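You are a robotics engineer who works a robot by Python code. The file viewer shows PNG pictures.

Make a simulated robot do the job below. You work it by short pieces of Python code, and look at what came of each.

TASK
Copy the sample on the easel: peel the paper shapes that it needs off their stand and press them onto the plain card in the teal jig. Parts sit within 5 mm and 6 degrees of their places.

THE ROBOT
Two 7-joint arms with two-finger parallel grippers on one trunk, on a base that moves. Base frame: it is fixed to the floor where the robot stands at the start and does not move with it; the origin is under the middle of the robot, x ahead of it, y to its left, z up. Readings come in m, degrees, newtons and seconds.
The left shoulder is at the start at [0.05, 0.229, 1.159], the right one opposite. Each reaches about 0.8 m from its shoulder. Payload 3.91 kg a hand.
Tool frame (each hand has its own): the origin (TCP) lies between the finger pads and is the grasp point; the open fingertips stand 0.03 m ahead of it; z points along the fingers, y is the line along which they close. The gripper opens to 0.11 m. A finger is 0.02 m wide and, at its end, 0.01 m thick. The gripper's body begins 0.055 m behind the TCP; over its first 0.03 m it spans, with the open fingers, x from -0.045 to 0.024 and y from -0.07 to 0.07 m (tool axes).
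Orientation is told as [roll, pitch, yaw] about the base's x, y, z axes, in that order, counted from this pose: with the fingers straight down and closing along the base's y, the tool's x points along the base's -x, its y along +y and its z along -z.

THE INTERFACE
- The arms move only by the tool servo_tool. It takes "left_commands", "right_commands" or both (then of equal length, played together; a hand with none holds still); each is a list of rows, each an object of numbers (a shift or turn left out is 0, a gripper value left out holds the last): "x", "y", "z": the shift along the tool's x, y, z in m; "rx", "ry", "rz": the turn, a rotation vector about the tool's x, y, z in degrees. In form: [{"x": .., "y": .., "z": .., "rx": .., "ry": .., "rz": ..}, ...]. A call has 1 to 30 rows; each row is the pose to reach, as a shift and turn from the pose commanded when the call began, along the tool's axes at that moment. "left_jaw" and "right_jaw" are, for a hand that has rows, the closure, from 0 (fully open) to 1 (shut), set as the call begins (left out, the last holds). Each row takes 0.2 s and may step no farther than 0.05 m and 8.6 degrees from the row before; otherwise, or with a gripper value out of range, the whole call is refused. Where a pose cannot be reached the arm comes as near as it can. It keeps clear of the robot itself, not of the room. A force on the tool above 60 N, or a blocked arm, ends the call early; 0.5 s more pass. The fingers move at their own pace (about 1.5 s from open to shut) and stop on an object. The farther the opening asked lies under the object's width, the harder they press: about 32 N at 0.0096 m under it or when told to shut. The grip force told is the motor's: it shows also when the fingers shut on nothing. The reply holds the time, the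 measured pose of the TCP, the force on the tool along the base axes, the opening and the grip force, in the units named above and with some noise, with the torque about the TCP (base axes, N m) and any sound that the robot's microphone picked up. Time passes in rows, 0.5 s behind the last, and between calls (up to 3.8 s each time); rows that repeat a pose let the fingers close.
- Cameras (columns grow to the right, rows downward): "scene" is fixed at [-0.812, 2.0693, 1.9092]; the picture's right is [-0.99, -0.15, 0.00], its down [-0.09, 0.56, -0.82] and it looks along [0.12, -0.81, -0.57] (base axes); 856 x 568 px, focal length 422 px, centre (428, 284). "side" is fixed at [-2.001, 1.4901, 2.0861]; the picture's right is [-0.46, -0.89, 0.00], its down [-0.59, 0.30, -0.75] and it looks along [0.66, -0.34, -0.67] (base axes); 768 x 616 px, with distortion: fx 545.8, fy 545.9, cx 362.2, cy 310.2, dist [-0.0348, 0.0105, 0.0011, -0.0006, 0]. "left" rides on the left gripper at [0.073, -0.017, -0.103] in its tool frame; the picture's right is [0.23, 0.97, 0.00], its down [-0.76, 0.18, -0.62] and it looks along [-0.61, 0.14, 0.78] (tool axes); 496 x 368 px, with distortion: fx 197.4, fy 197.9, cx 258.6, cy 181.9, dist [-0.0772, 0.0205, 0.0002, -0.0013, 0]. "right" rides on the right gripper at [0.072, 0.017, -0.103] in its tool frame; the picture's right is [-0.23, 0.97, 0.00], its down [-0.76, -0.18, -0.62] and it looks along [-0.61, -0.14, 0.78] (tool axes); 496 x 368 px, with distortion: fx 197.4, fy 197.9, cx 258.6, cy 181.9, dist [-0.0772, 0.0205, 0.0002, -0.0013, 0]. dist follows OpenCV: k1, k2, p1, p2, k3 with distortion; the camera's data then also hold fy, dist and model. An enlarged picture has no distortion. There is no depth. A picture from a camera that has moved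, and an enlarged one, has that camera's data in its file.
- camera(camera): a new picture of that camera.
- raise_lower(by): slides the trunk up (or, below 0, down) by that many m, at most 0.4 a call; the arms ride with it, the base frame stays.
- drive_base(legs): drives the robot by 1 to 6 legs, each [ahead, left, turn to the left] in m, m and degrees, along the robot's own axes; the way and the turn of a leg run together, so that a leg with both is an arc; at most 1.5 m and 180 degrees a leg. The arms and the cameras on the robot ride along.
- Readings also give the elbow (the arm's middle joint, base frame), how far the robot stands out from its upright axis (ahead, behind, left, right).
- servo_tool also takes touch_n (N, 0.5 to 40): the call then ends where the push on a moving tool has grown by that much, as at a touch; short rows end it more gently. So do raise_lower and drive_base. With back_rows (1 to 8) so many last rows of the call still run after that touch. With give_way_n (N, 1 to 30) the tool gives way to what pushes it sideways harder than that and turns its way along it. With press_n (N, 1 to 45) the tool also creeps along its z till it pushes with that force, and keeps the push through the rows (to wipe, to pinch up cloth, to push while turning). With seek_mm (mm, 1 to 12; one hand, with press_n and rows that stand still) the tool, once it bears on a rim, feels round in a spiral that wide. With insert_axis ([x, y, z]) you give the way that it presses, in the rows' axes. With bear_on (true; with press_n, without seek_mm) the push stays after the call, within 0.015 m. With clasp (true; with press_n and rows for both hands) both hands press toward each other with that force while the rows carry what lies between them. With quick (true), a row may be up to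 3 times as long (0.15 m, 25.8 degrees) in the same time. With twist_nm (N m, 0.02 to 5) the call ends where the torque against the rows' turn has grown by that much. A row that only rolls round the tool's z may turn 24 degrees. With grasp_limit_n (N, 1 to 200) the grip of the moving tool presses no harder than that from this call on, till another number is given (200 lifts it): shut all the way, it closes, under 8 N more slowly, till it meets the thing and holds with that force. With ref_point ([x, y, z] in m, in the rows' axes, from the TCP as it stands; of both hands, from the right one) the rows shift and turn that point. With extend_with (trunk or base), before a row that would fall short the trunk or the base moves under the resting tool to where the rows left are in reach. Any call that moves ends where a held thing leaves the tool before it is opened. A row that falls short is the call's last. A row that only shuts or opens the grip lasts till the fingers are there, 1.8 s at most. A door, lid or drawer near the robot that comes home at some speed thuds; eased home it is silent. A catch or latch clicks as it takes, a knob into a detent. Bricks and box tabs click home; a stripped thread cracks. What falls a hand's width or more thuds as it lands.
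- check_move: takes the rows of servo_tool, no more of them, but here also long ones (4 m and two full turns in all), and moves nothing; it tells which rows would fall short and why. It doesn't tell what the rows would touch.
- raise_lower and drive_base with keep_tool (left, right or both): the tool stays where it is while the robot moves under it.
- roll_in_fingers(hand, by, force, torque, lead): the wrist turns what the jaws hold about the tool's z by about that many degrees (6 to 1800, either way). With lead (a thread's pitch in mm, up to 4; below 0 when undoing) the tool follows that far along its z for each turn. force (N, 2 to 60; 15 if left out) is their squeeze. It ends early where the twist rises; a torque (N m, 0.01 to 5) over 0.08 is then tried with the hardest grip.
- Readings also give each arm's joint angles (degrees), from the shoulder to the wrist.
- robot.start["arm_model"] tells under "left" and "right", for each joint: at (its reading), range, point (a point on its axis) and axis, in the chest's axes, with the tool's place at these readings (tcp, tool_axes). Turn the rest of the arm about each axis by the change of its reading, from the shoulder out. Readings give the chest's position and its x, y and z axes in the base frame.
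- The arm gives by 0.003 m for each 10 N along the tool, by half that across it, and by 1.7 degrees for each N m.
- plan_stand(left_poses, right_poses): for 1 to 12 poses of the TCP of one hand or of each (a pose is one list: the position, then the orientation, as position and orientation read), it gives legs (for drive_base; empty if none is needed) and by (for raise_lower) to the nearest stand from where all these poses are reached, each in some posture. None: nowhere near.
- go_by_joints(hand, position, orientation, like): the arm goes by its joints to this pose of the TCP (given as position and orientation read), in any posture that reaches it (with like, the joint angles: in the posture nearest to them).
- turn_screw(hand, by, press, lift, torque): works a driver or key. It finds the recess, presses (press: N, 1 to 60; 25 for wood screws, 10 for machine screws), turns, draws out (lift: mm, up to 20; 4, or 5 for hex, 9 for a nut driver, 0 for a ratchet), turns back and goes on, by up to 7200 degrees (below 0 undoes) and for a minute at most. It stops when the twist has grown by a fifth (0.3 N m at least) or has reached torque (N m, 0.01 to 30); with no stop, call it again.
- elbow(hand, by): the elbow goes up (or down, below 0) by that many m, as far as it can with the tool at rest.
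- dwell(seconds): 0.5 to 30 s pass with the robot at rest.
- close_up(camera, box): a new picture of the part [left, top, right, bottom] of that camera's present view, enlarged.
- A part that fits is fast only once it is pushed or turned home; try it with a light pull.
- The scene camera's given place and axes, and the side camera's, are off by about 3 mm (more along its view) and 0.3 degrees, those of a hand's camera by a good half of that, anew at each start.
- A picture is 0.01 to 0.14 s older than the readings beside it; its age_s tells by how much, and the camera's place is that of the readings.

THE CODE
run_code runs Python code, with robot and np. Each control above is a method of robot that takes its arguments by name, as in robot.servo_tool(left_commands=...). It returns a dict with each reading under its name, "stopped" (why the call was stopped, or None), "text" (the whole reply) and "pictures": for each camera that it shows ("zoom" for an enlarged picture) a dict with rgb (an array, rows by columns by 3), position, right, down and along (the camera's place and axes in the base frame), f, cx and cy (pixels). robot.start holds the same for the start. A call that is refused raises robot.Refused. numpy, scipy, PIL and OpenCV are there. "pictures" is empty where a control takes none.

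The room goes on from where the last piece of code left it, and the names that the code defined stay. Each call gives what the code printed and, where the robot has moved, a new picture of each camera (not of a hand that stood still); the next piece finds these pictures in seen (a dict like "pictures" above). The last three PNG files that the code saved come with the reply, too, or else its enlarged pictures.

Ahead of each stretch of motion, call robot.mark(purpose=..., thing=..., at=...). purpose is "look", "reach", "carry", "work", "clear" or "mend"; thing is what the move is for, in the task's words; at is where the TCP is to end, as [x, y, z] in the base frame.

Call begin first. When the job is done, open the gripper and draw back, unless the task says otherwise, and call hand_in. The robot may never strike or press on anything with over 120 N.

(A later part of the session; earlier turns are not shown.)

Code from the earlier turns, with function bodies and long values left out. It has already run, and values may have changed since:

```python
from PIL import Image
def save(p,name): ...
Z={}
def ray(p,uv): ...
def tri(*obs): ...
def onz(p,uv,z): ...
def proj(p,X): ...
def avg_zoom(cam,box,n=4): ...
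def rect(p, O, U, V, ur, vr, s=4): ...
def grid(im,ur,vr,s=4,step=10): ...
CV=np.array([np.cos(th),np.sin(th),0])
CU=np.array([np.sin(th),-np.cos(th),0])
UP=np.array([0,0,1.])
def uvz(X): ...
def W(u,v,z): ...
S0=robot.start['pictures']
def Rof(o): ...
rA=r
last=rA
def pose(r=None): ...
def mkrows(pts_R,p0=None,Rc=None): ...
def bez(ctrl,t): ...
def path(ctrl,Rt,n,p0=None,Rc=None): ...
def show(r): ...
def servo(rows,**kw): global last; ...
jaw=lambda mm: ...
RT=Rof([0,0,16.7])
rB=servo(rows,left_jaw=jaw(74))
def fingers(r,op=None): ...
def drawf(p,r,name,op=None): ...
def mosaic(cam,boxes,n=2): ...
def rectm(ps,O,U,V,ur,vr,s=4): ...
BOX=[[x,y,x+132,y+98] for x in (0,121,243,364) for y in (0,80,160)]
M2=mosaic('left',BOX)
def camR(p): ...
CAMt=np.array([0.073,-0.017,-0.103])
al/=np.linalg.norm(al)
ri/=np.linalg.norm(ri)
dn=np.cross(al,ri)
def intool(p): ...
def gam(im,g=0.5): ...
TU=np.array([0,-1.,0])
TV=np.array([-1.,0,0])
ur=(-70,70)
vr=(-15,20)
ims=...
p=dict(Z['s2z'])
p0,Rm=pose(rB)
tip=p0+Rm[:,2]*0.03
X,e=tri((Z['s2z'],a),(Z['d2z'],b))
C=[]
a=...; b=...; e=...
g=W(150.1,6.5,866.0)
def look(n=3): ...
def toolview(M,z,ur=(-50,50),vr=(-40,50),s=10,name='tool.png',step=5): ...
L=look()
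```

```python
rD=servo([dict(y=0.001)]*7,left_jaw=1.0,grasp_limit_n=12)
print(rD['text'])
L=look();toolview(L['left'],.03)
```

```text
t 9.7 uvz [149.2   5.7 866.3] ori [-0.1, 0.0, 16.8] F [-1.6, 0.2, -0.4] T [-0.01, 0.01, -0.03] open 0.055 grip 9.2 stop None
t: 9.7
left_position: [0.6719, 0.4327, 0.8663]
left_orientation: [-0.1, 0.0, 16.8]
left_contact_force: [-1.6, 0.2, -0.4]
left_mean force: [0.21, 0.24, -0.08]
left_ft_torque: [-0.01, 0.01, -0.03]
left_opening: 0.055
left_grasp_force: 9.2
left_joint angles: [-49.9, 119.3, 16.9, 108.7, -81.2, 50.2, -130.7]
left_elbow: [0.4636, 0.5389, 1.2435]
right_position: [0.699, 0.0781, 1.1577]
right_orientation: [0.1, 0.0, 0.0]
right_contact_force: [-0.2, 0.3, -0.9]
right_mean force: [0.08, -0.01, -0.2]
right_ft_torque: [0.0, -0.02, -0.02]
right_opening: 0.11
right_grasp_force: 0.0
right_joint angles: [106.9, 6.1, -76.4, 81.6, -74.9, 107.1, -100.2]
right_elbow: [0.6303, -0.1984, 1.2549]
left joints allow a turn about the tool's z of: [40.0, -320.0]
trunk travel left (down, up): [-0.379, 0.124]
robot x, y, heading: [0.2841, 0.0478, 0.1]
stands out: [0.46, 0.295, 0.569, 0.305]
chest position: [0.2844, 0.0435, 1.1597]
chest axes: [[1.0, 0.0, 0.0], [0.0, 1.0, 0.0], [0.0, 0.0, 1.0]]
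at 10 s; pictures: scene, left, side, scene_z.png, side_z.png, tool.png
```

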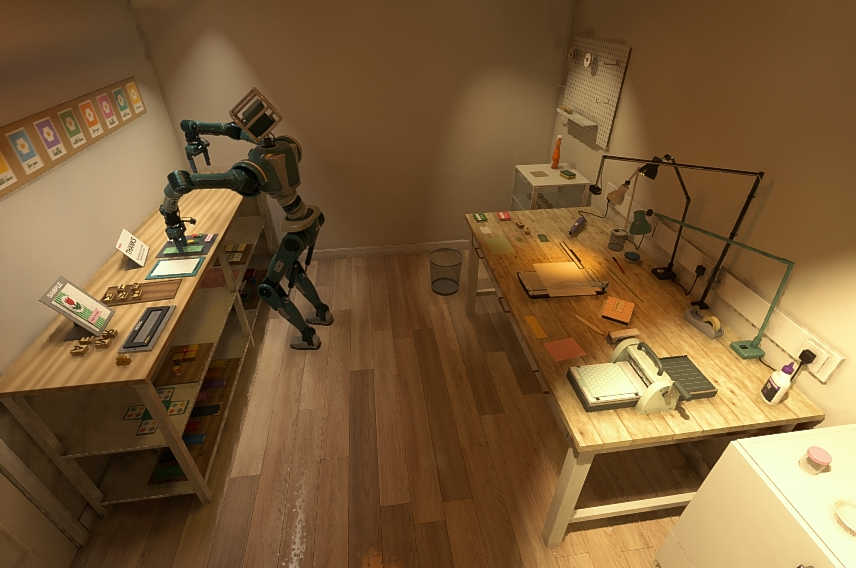

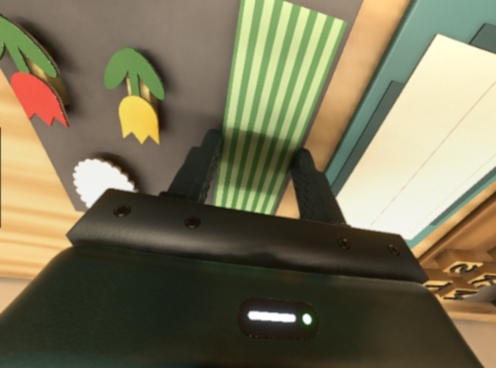

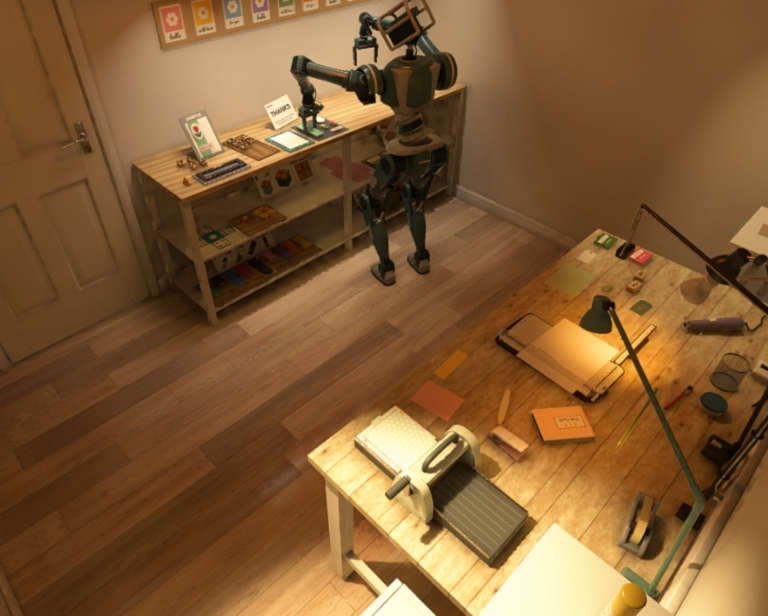

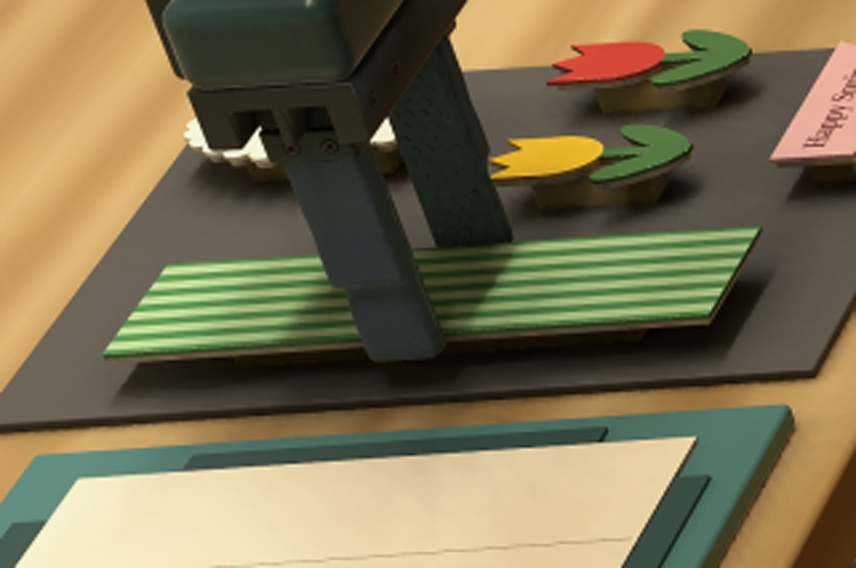

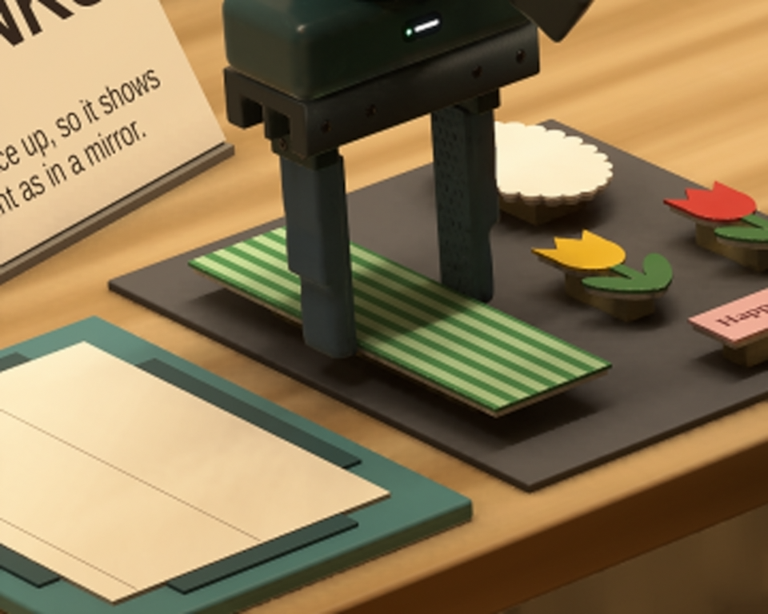

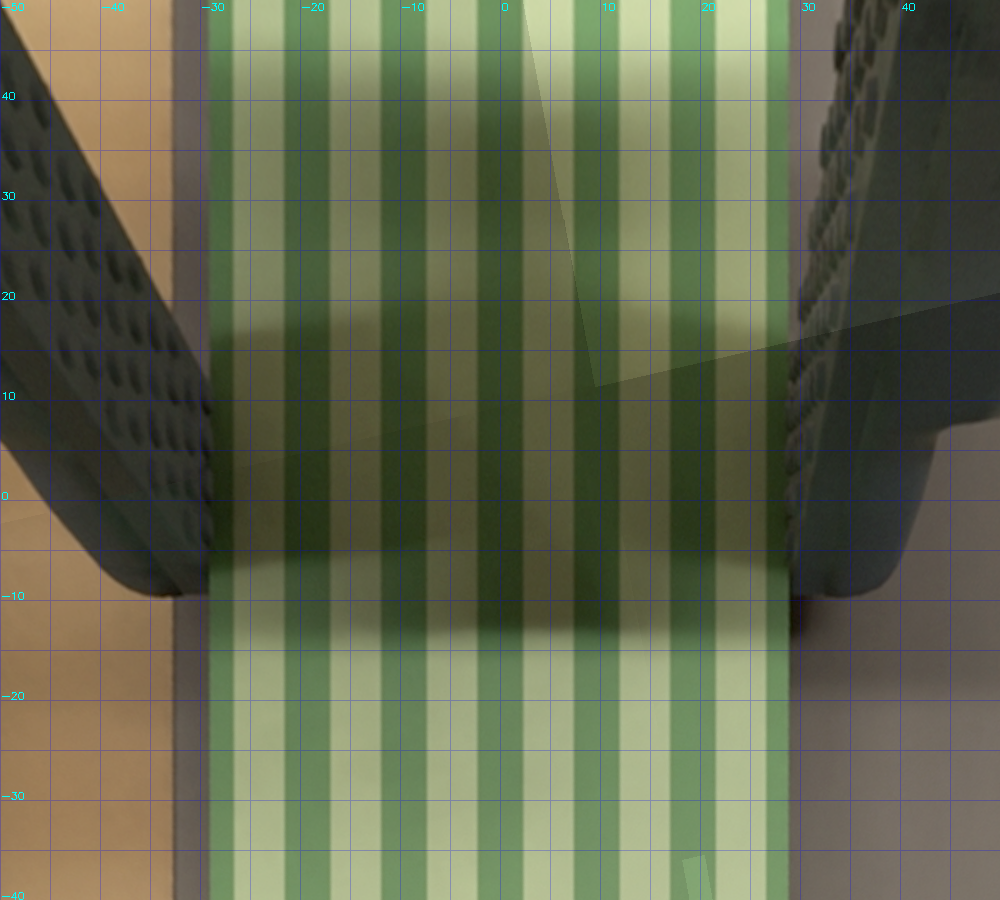

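```python
cmd=[W(149.2,6.5,865.9),RT]
def play(pr,**kw):
    r=servo(mkrows(pr,*cmd),**kw)
    if r['stopped'] is None and 'press_n' not in kw: cmd[:]=[pr[-1][0].copy(),pr[-1][1]]
    else: print(r['text'])
    return r
def go(ctrl,n,R=None,**kw):
    return play(path([W(*c) for c in ctrl],cmd[1] if R is None else R,n,*cmd),**kw)
def mark(purpose,thing,c): robot.mark(purpose=purpose,thing=thing,at=[float(x) for x in W(*c)])
def peel(thing):
    u,v,z=uvz(cmd[0]);mark('work',thing,(u,v,z+20))
    return play([(W(u,v,z+d),cmd[1]) for d in (0.7,1.8,3.3,5.5,9,14,20)])
r=peel('green striped strip: peel it off the stand');print(r['text'])
L=look();toolview(L['left'],.03)
```

```text
t 11.6 uvz [149.    6.6 885.8] ori [-0.3, 0.2, 16.7] F [-0.4, -0.4, 0.1] T [0.0, -0.02, 0.01] open 0.055 grip 9.3 stop None
t: 11.6
left_position: [0.6727, 0.4331, 0.8858]
left_orientation: [-0.3, 0.2, 16.7]
left_contact_force: [-0.4, -0.4, 0.1]
left_ft_torque: [0.0, -0.02, 0.01]
left_opening: 0.055
left_grasp_force: 9.3
left_joint angles: [-45.7, 118.2, 16.2, 109.7, -80.0, 53.3, -131.7]
left_elbow: [0.4564, 0.5451, 1.2517]
right_position: [0.699, 0.078, 1.1576]
right_orientation: [0.1, 0.0, 0.0]
right_contact_force: [-0.1, 0.0, -0.7]
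right_ft_torque: [0.01, -0.04, -0.01]
right_opening: 0.11
right_grasp_force: 0.1
right_joint angles: [106.9, 6.1, -76.4, 81.6, -74.9, 107.1, -100.2]
right_elbow: [0.6303, -0.1984, 1.2549]
left joints allow a turn about the tool's z of: [40.0, -320.0]
trunk travel left (down, up): [-0.379, 0.124]
robot x, y, heading: [0.2841, 0.0478, 0.1]
stands out: [0.46, 0.295, 0.572, 0.305]
chest position: [0.2845, 0.0435, 1.1597]
chest axes: [[1.0, 0.0, 0.0], [0.0, 1.0, 0.0], [0.0, 0.0, 1.0]]
at 12 s; pictures: scene, left, side, scene_z.png, side_z.png, tool.png
```

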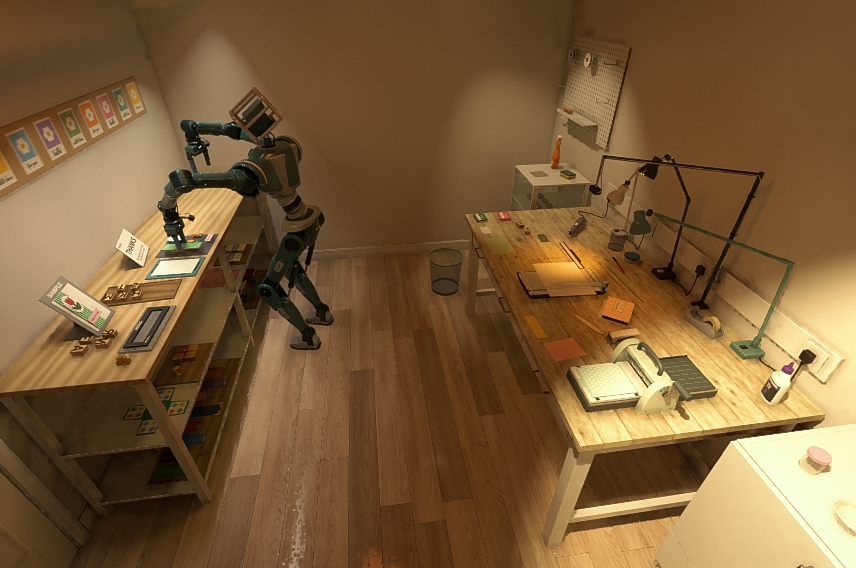

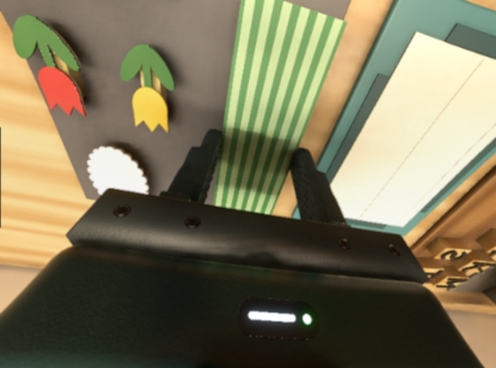

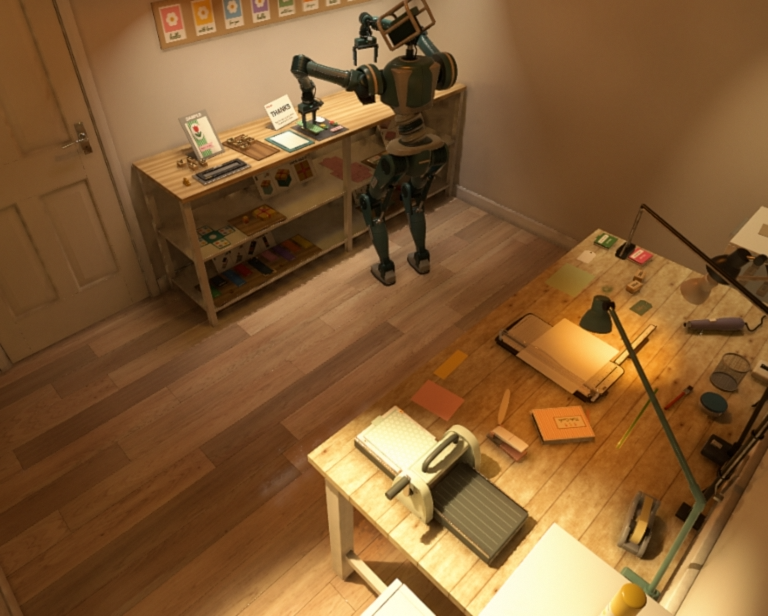

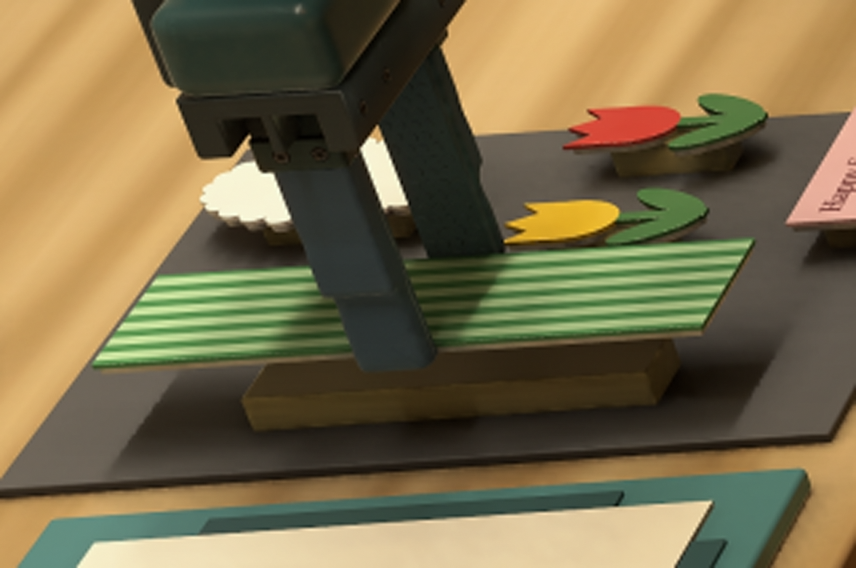

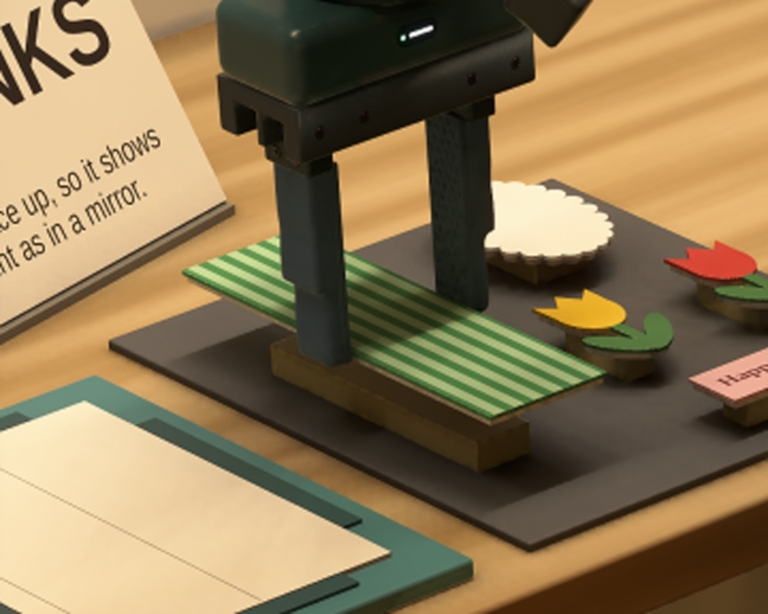

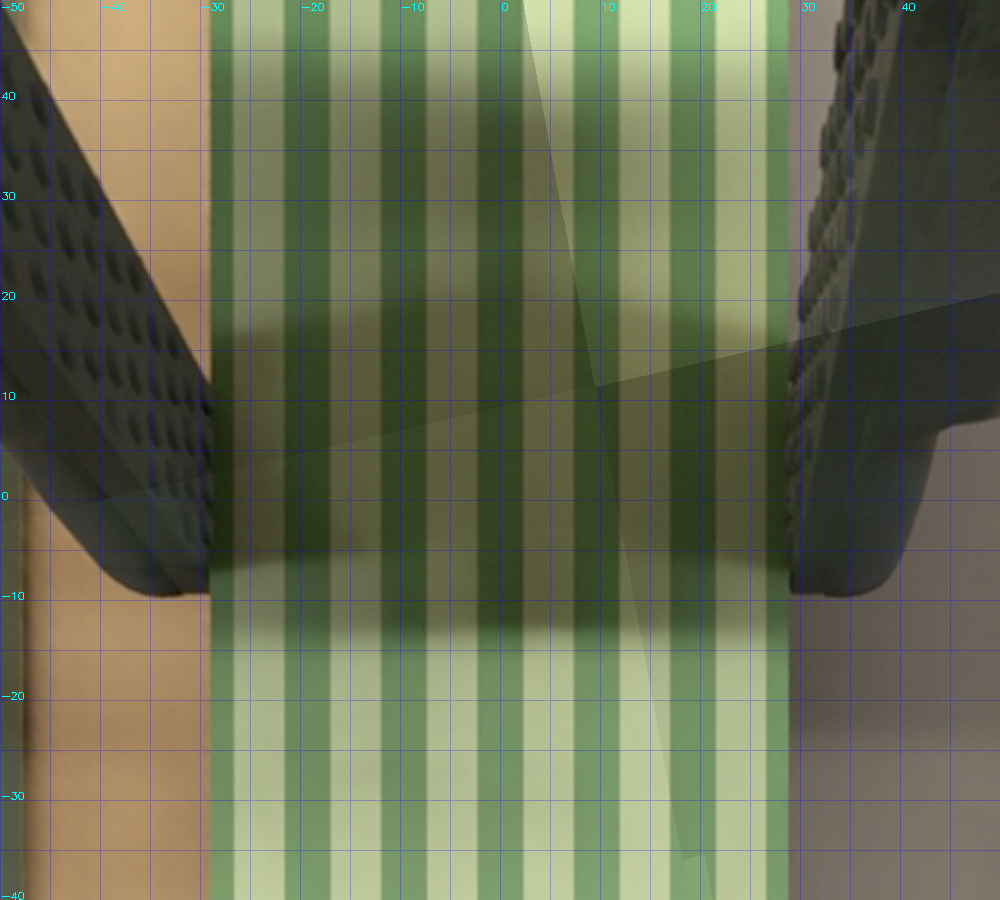

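```python
mark('carry','green striped strip to the plain card',(-24.1,-3.8,860))
r=go([(120,5,905),(-24.1,-3.8,915),(-24.1,-3.8,868)],10)
L=look()
def campose(p,pos=None,Rm=None):
    pos=cmd[0] if pos is None else pos;Rm=cmd[1] if Rm is None else Rm
    q=dict(p);q.update(position=pos+Rm@np.array([0.0727,-0.0166,-0.1025]),right=Rm@ri,down=Rm@dn,along=Rm@al);return q
def cardview(M,zs,ur=(-80,80),vr=(-110,105),s=4,name='card.png',pos=None):
    Image.fromarray(np.hstack([grid(gam(rectm([campose(p,pos) for p in M],W(0,0,z),CU,CV,ur,vr,s),.8),ur,vr,s) for z in zs])).save(name)
cardview(L['left'],[829.7,841.6])
```

```text
t 14.6 uvz [-24.5  -4.4 867.8] ori [0.2, -0.1, 16.7] F [-0.2, 0.9, -0.6] T [-0.01, 0.02, 0.01] open 0.055 grip 9.2 stop None
at 15 s; pictures: scene, left, side, scene_z.png, side_z.png, card.png
```

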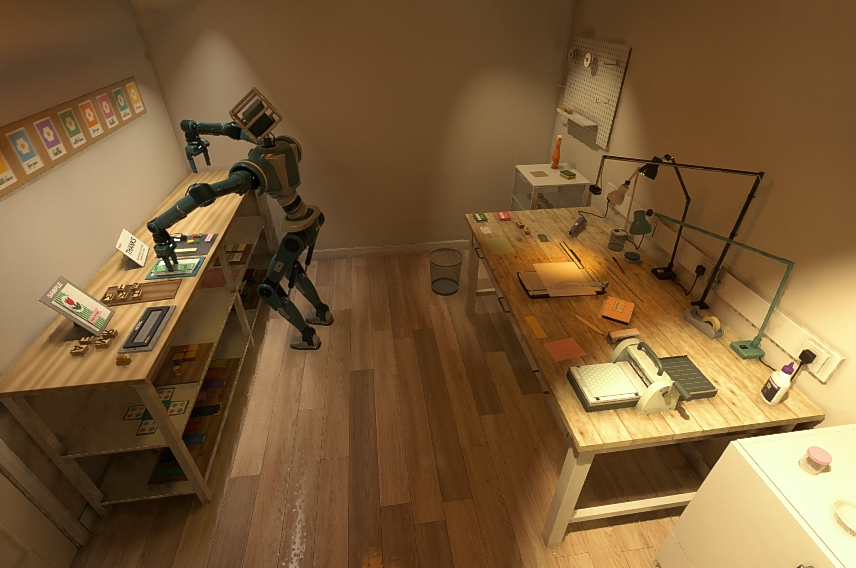

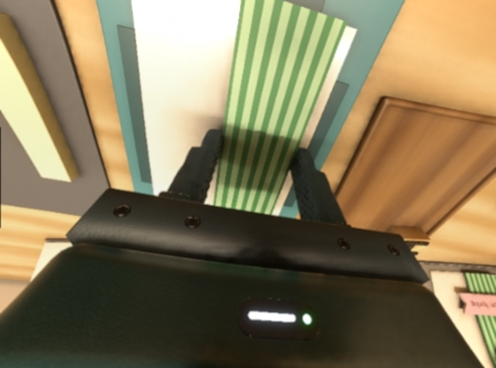

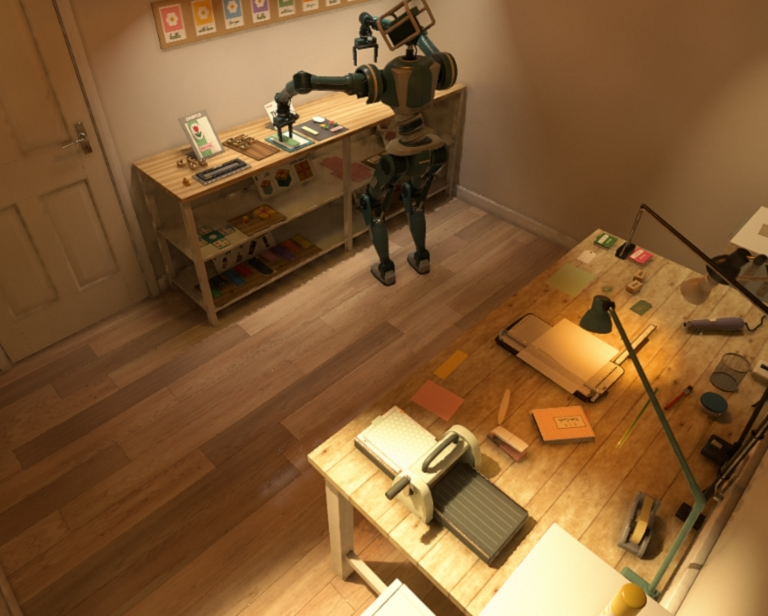

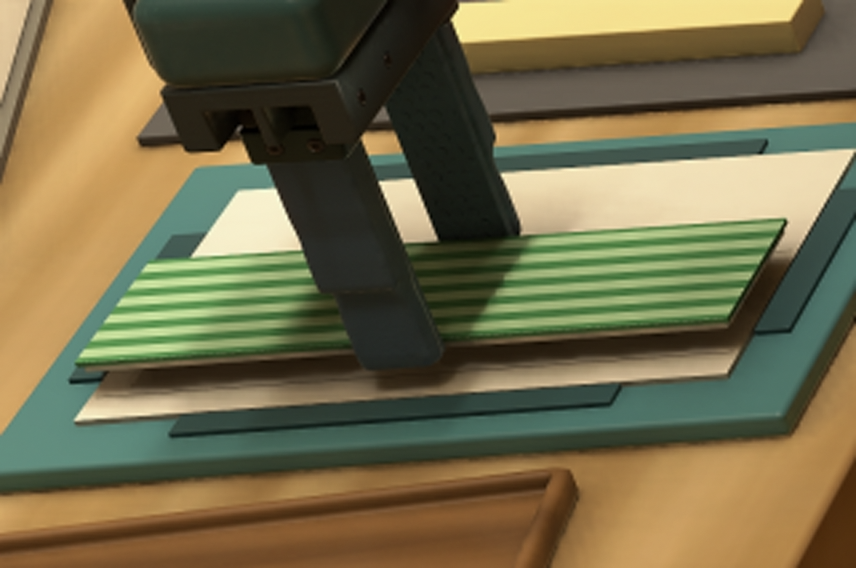

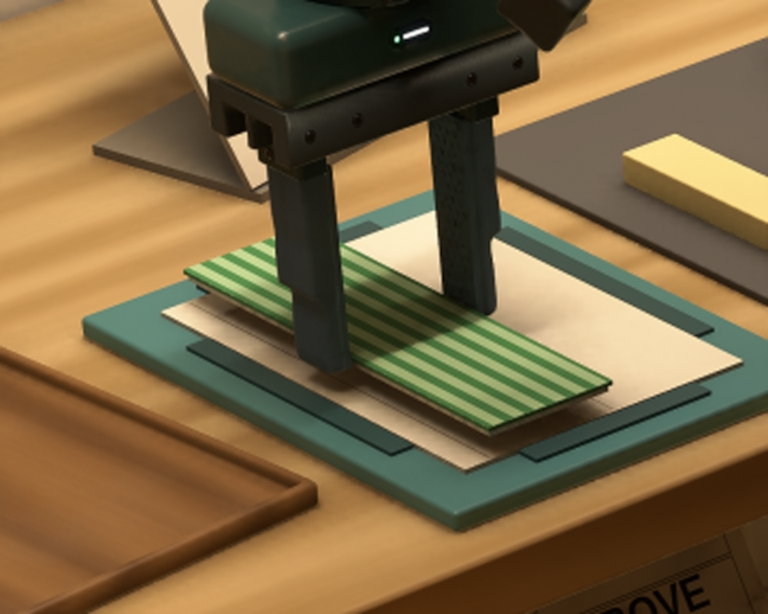

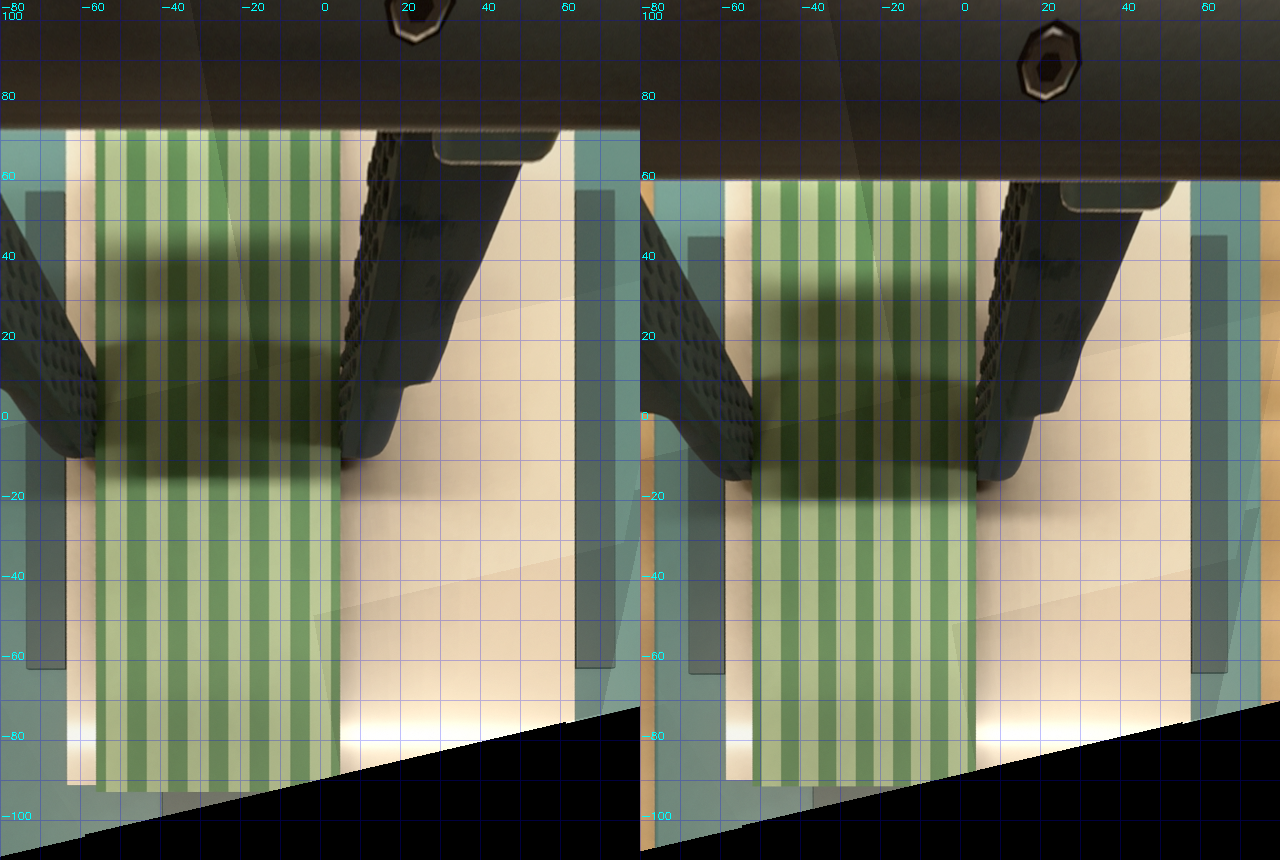

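```python
def setdown(u,v,zc,f=6):
    z0=uvz(cmd[0])[2]
    zs=[z0-(z0-zc-2)*k for k in (0.35,0.72,1.0)]+[zc+1,zc,zc-1,zc-2,zc-3,zc-4]
    return play([(W(u,v,z),cmd[1]) for z in zs],touch_n=f)
r=setdown(-23.4,-3.5,860)
L=look();cardview(L['left'],[829.7,833.7],pos=np.array(r['left_position']))
```

```text
t 17.0 uvz [-23.2  -3.6 860.3] ori [0.2, -0.1, 16.7] F [0.3, -0.7, 0.7] T [-0.05, 0.01, -0.02] open 0.055 grip 9.8 stop stopped in row 9 (left hand): the force on the tool changed by as much as was asked; the commanded pose now lies on the row's line, as far along as the tool got
t: 17.0
left_position: [0.6134, 0.5951, 0.8603]
left_orientation: [0.2, -0.1, 16.7]
left_contact_force: [0.3, -0.7, 0.7]
left_ft_torque: [-0.05, 0.01, -0.02]
left_opening: 0.055
left_grasp_force: 9.8
left_joint angles: [-3.7, 99.9, -26.8, 95.7, -82.1, 59.0, -161.8]
left_elbow: [0.3561, 0.5816, 1.2024]
right_position: [0.6989, 0.078, 1.1577]
right_orientation: [0.1, 0.0, 0.0]
right_contact_force: [-0.3, 0.0, 0.2]
right_ft_torque: [0.03, 0.02, 0.02]
right_opening: 0.11
right_grasp_force: 0.0
right_joint angles: [106.9, 6.1, -76.4, 81.6, -74.9, 107.1, -100.2]
right_elbow: [0.6303, -0.1984, 1.2549]
left joints allow a turn about the tool's z of: [10.0, -360.0]
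trunk travel left (down, up): [-0.379, 0.124]
robot x, y, heading: [0.284, 0.0478, 0.1]
stands out: [0.46, 0.295, 0.611, 0.305]
chest position: [0.2844, 0.0435, 1.1596]
chest axes: [[1.0, 0.0, 0.0], [0.0, 1.0, 0.0001], [0.0, -0.0001, 1.0]]
stopped in row 9 (left hand): the force on the tool changed by as much as was asked; the commanded pose now lies on the row's line, as far along as the tool got
at 17 s; pictures: scene, left, side, scene_z.png, side_z.png, card.png
```

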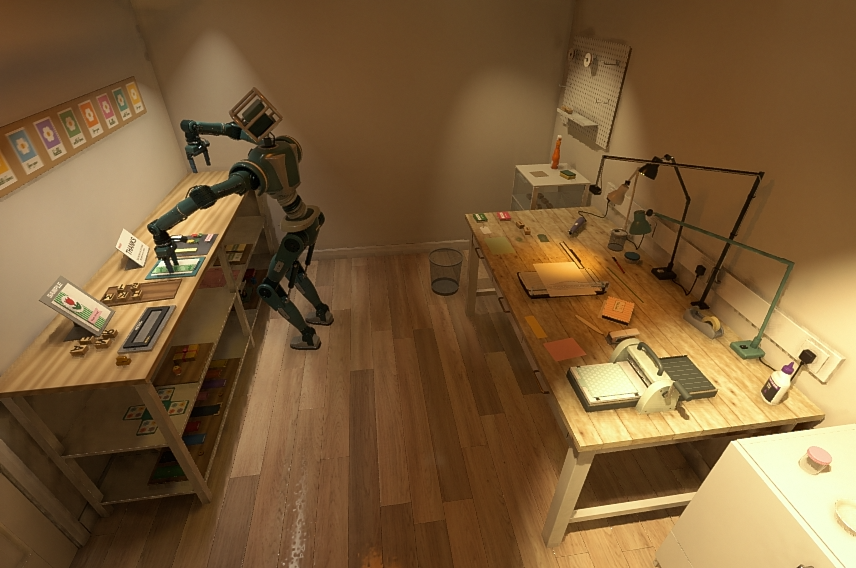

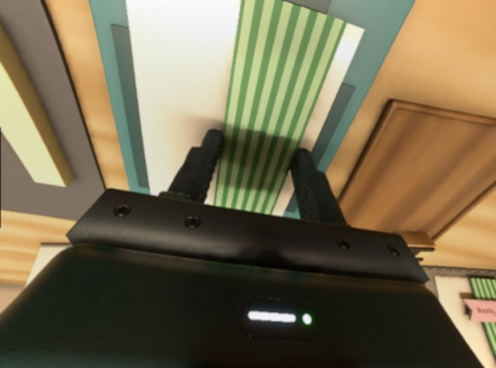

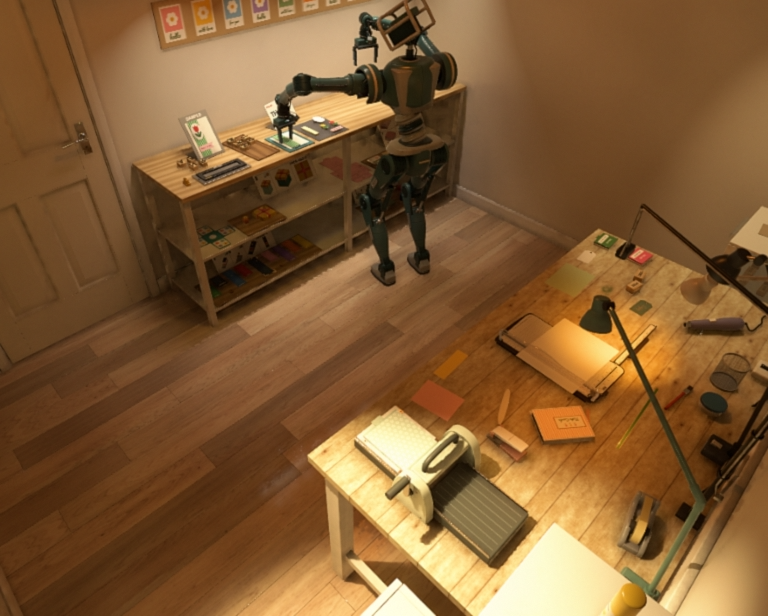

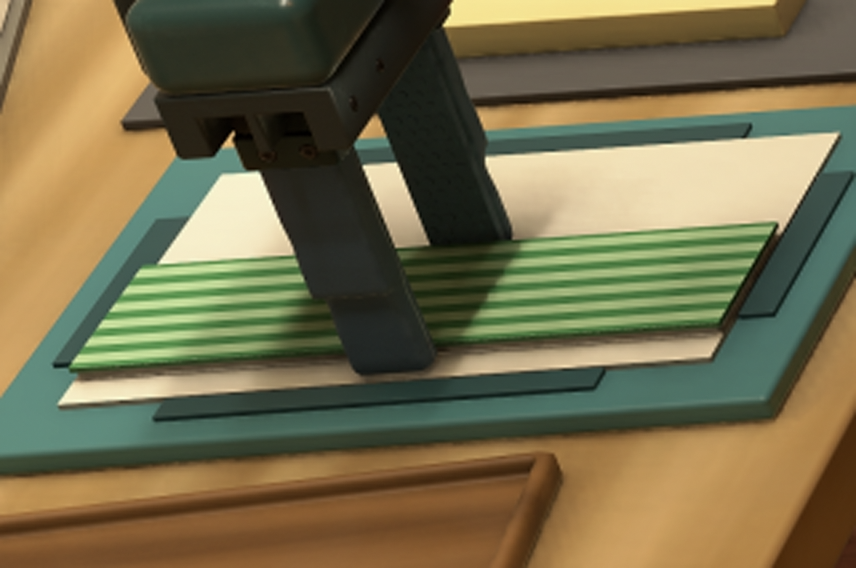

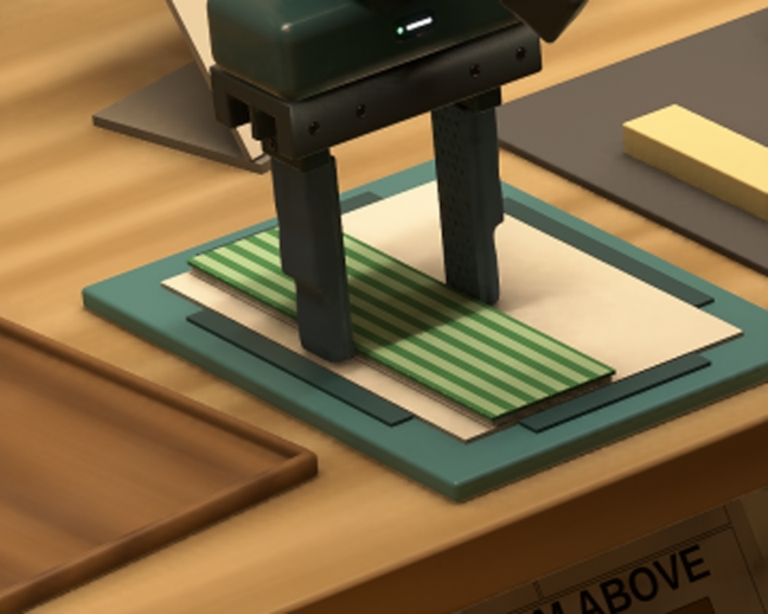

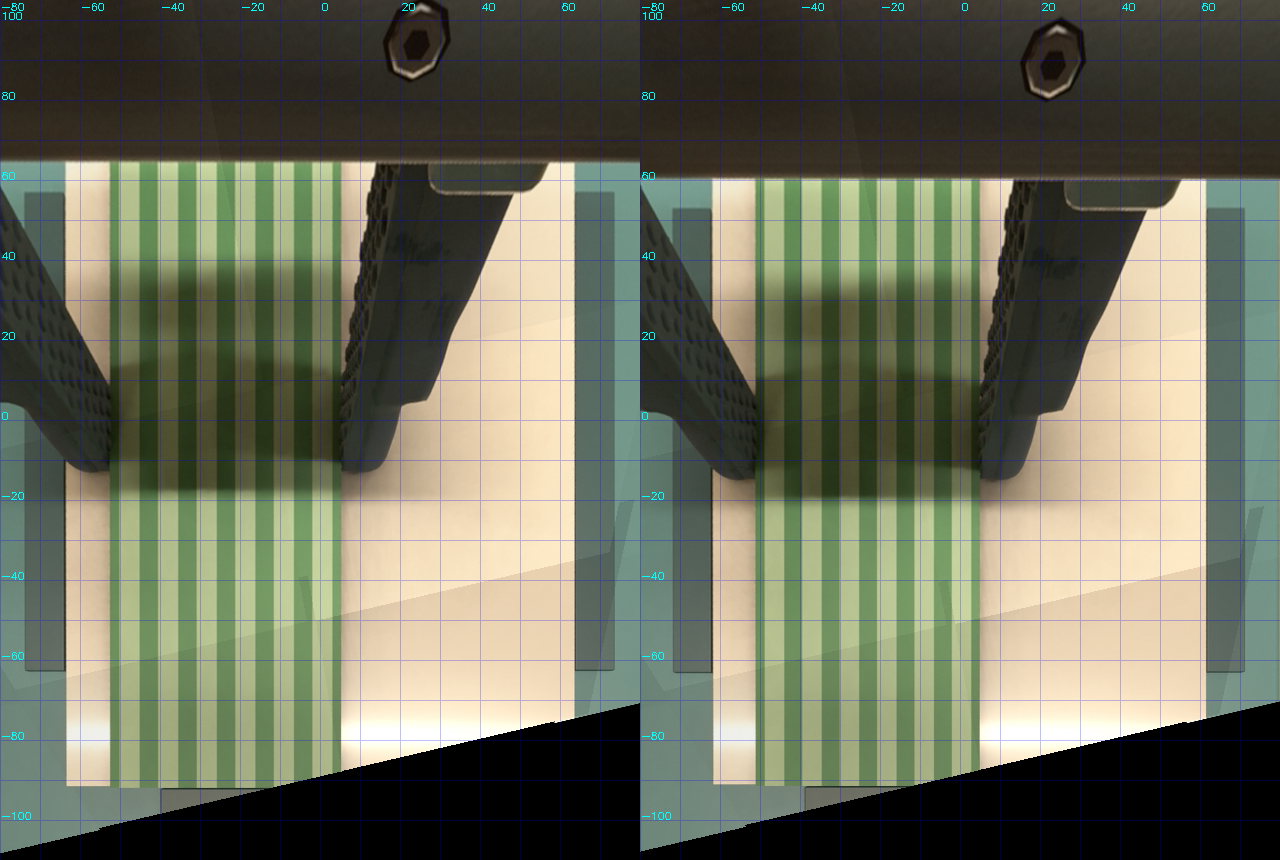

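```python
def syncz(u,v): cmd[0]=W(u,v,last['left_position'][2]*1000)
def release_and_press(thing,w,pu,pv,ztop,f=15,shut=14):
    u,v,z=uvz(cmd[0]);zt=ztop+30
    mark('clear',thing,(u,v,zt+7))
    play([(W(u,v,zz),cmd[1]) for zz in (z,z,z,z+1,z+5,zt+7)],left_jaw=jaw(w+10))
    assert last['stopped'] is None
    mark('work',thing+': press it onto the card',(pu,pv,zt))
    play([(W(u+(pu-u)*k,v+(pv-v)*k,zt+h),cmd[1]) for k,h in ((.25,7),(.6,6.5),(.9,5.5),(1,4),(1,2.3),(1,1))],left_jaw=jaw(shut))
    assert last['stopped'] is None
    r=servo([dict(z=0.0)]*10,press_n=f);print(r['text']);syncz(pu,pv);return r
syncz(-23.4,-3.5)
r=release_and_press('green striped strip',56,-23.4,-3.5,833.7)
L=look();cardview(L['left'],[829.7,833.7],pos=np.array(r['left_position']))
```

```text
t 18.8 uvz [-23.4  -5.  868.7] ori [0.1, -0.1, 16.7] F [-0.1, -0.1, 0.0] T [0.01, -0.01, 0.01] open 0.0663 grip 0.1 stop None
t 23.6 uvz [-23.2  -4.9 863.5] ori [0.1, -0.1, 16.7] F [-0.4, 0.1, 0.9] T [-0.03, -0.03, -0.01] open 0.0153 grip 0.1 stop None
t 25.8 uvz [-23.1  -4.8 863.4] ori [0.2, -0.1, 16.7] F [-4.0, -0.1, 14.2] T [-0.06, 0.08, -0.01] open 0.0152 grip 0.2 stop None
t: 25.8
left_position: [0.6123, 0.5947, 0.8634]
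left_orientation: [0.2, -0.1, 16.7]
left_contact_force: [-4.0, -0.1, 14.2]
left_mean force: [-3.69, 0.61, 13.72]
left_ft_torque: [-0.06, 0.08, -0.01]
left_opening: 0.0152
left_grasp_force: 0.2
left_joint angles: [-3.5, 100.0, -26.7, 95.5, -81.7, 59.4, -162.2]
left_elbow: [0.3533, 0.5796, 1.2034]
right_position: [0.6986, 0.0789, 1.1572]
right_orientation: [0.2, -0.1, 0.0]
right_contact_force: [0.2, -0.7, 0.2]
right_mean force: [0.14, -0.04, -0.12]
right_ft_torque: [-0.01, 0.0, -0.01]
right_opening: 0.11
right_grasp_force: 0.1
right_joint angles: [106.9, 6.1, -76.4, 81.6, -74.9, 107.1, -100.2]
right_elbow: [0.6303, -0.1984, 1.2549]
left joints allow a turn about the tool's z of: [10.0, -360.0]
trunk travel left (down, up): [-0.379, 0.124]
robot x, y, heading: [0.284, 0.0478, 0.1]
stands out: [0.459, 0.295, 0.611, 0.306]
chest position: [0.2831, 0.0435, 1.1607]
chest axes: [[1.0, 0.0, 0.0012], [0.0, 1.0, 0.0013], [-0.0012, -0.0013, 1.0]]
at 26 s; pictures: scene, left, side, scene_z.png, side_z.png, card.png
```

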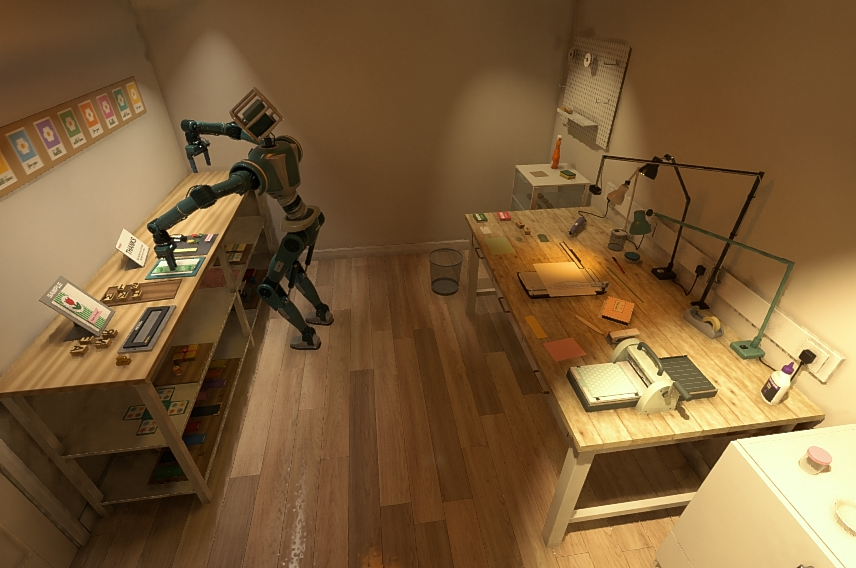

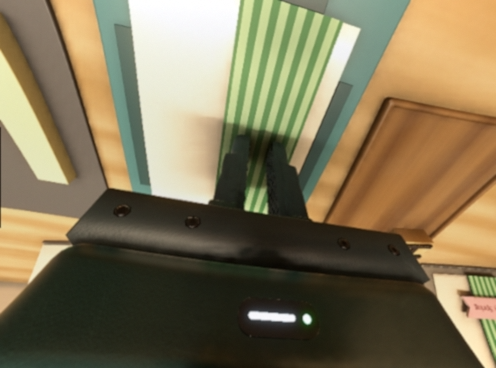

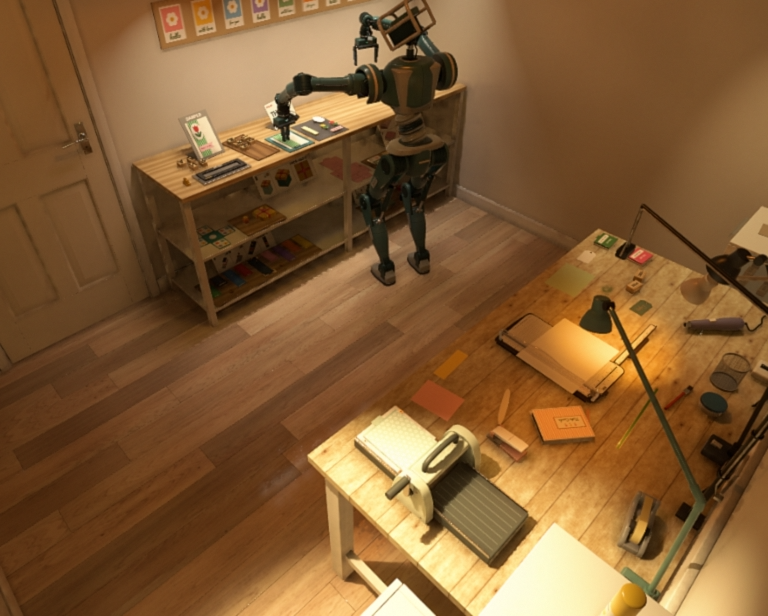

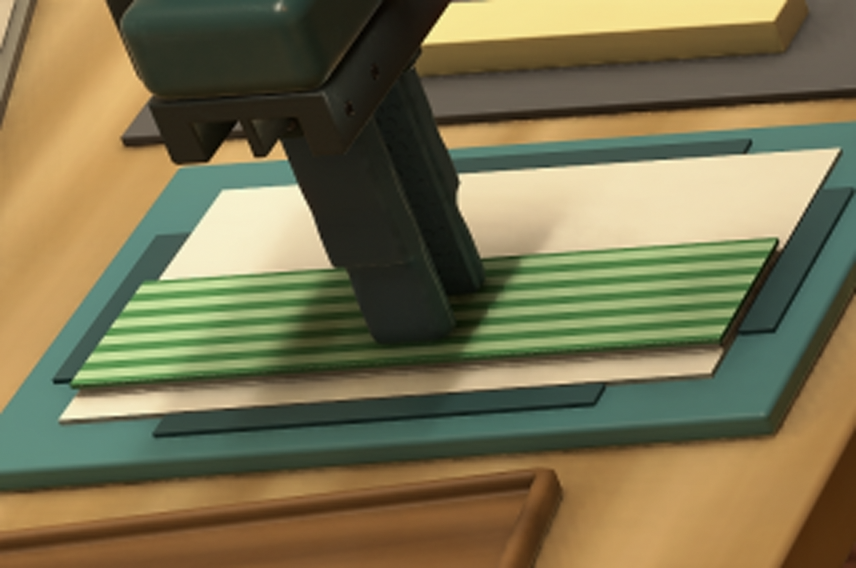

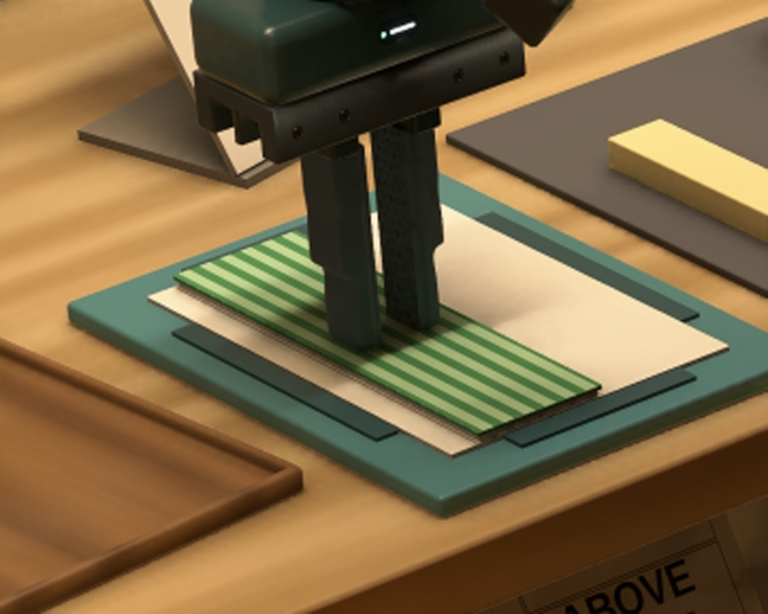

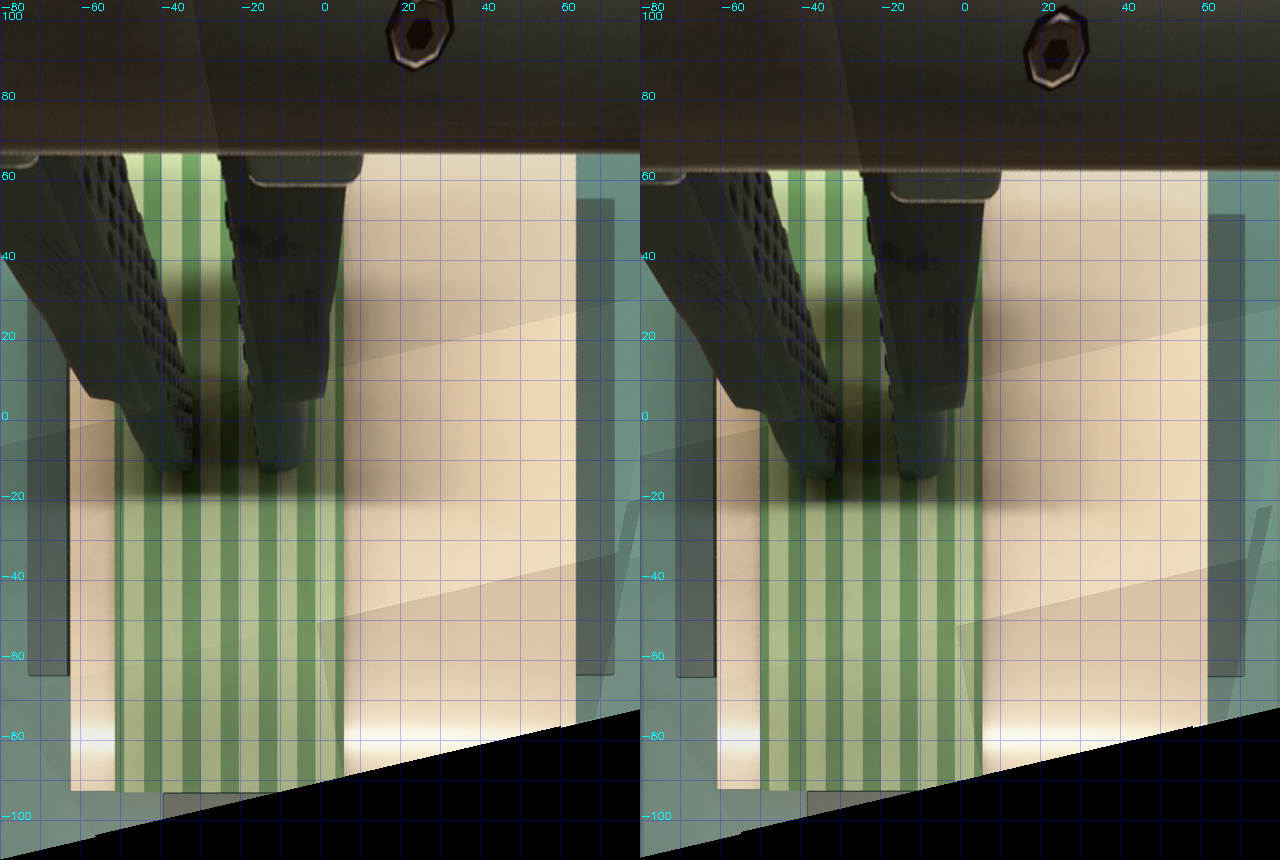

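```python
mark('reach','scalloped oval on the stand',(273.8,82.5,866))
cmd[0]=W(-23.3,-4.9,860.5)
play([(W(-23.3,-4.9,z),RT) for z in (866,876)])
cmd[0]=np.array(last['left_position'])
r=go([(-10,0,925),(273.8,82.5,945),(273.8,82.5,882)],12,left_jaw=jaw(76))
L=look();cardview(L['left'],[839.5],ur=(200,345),vr=(-30,140),s=6,pos=np.array(r['left_position']))
print(uvz(L['left'][0]['position']),last['left_joint angles'])
```

```text
t 26.6 uvz [-23.2  -5.4 871.1] ori [0.1, -0.1, 16.7] F [-0.2, 0.4, -0.2] T [-0.01, -0.01, 0.01] open 0.0152 grip 0.0 stop None
t 29.5 uvz [274.9  84.7 884.1] ori [0.1, 0.1, 16.8] F [-0.6, 0.0, 0.0] T [-0.02, 0.01, 0.02] open 0.0764 grip 0.1 stop None
[290.0343  10.6667 986.1   ] [-66.0, 141.7, 35.3, 89.5, -66.3, 53.5, -129.2]
at 29 s; pictures: scene, left, side, scene_z.png, side_z.png, card.png
```

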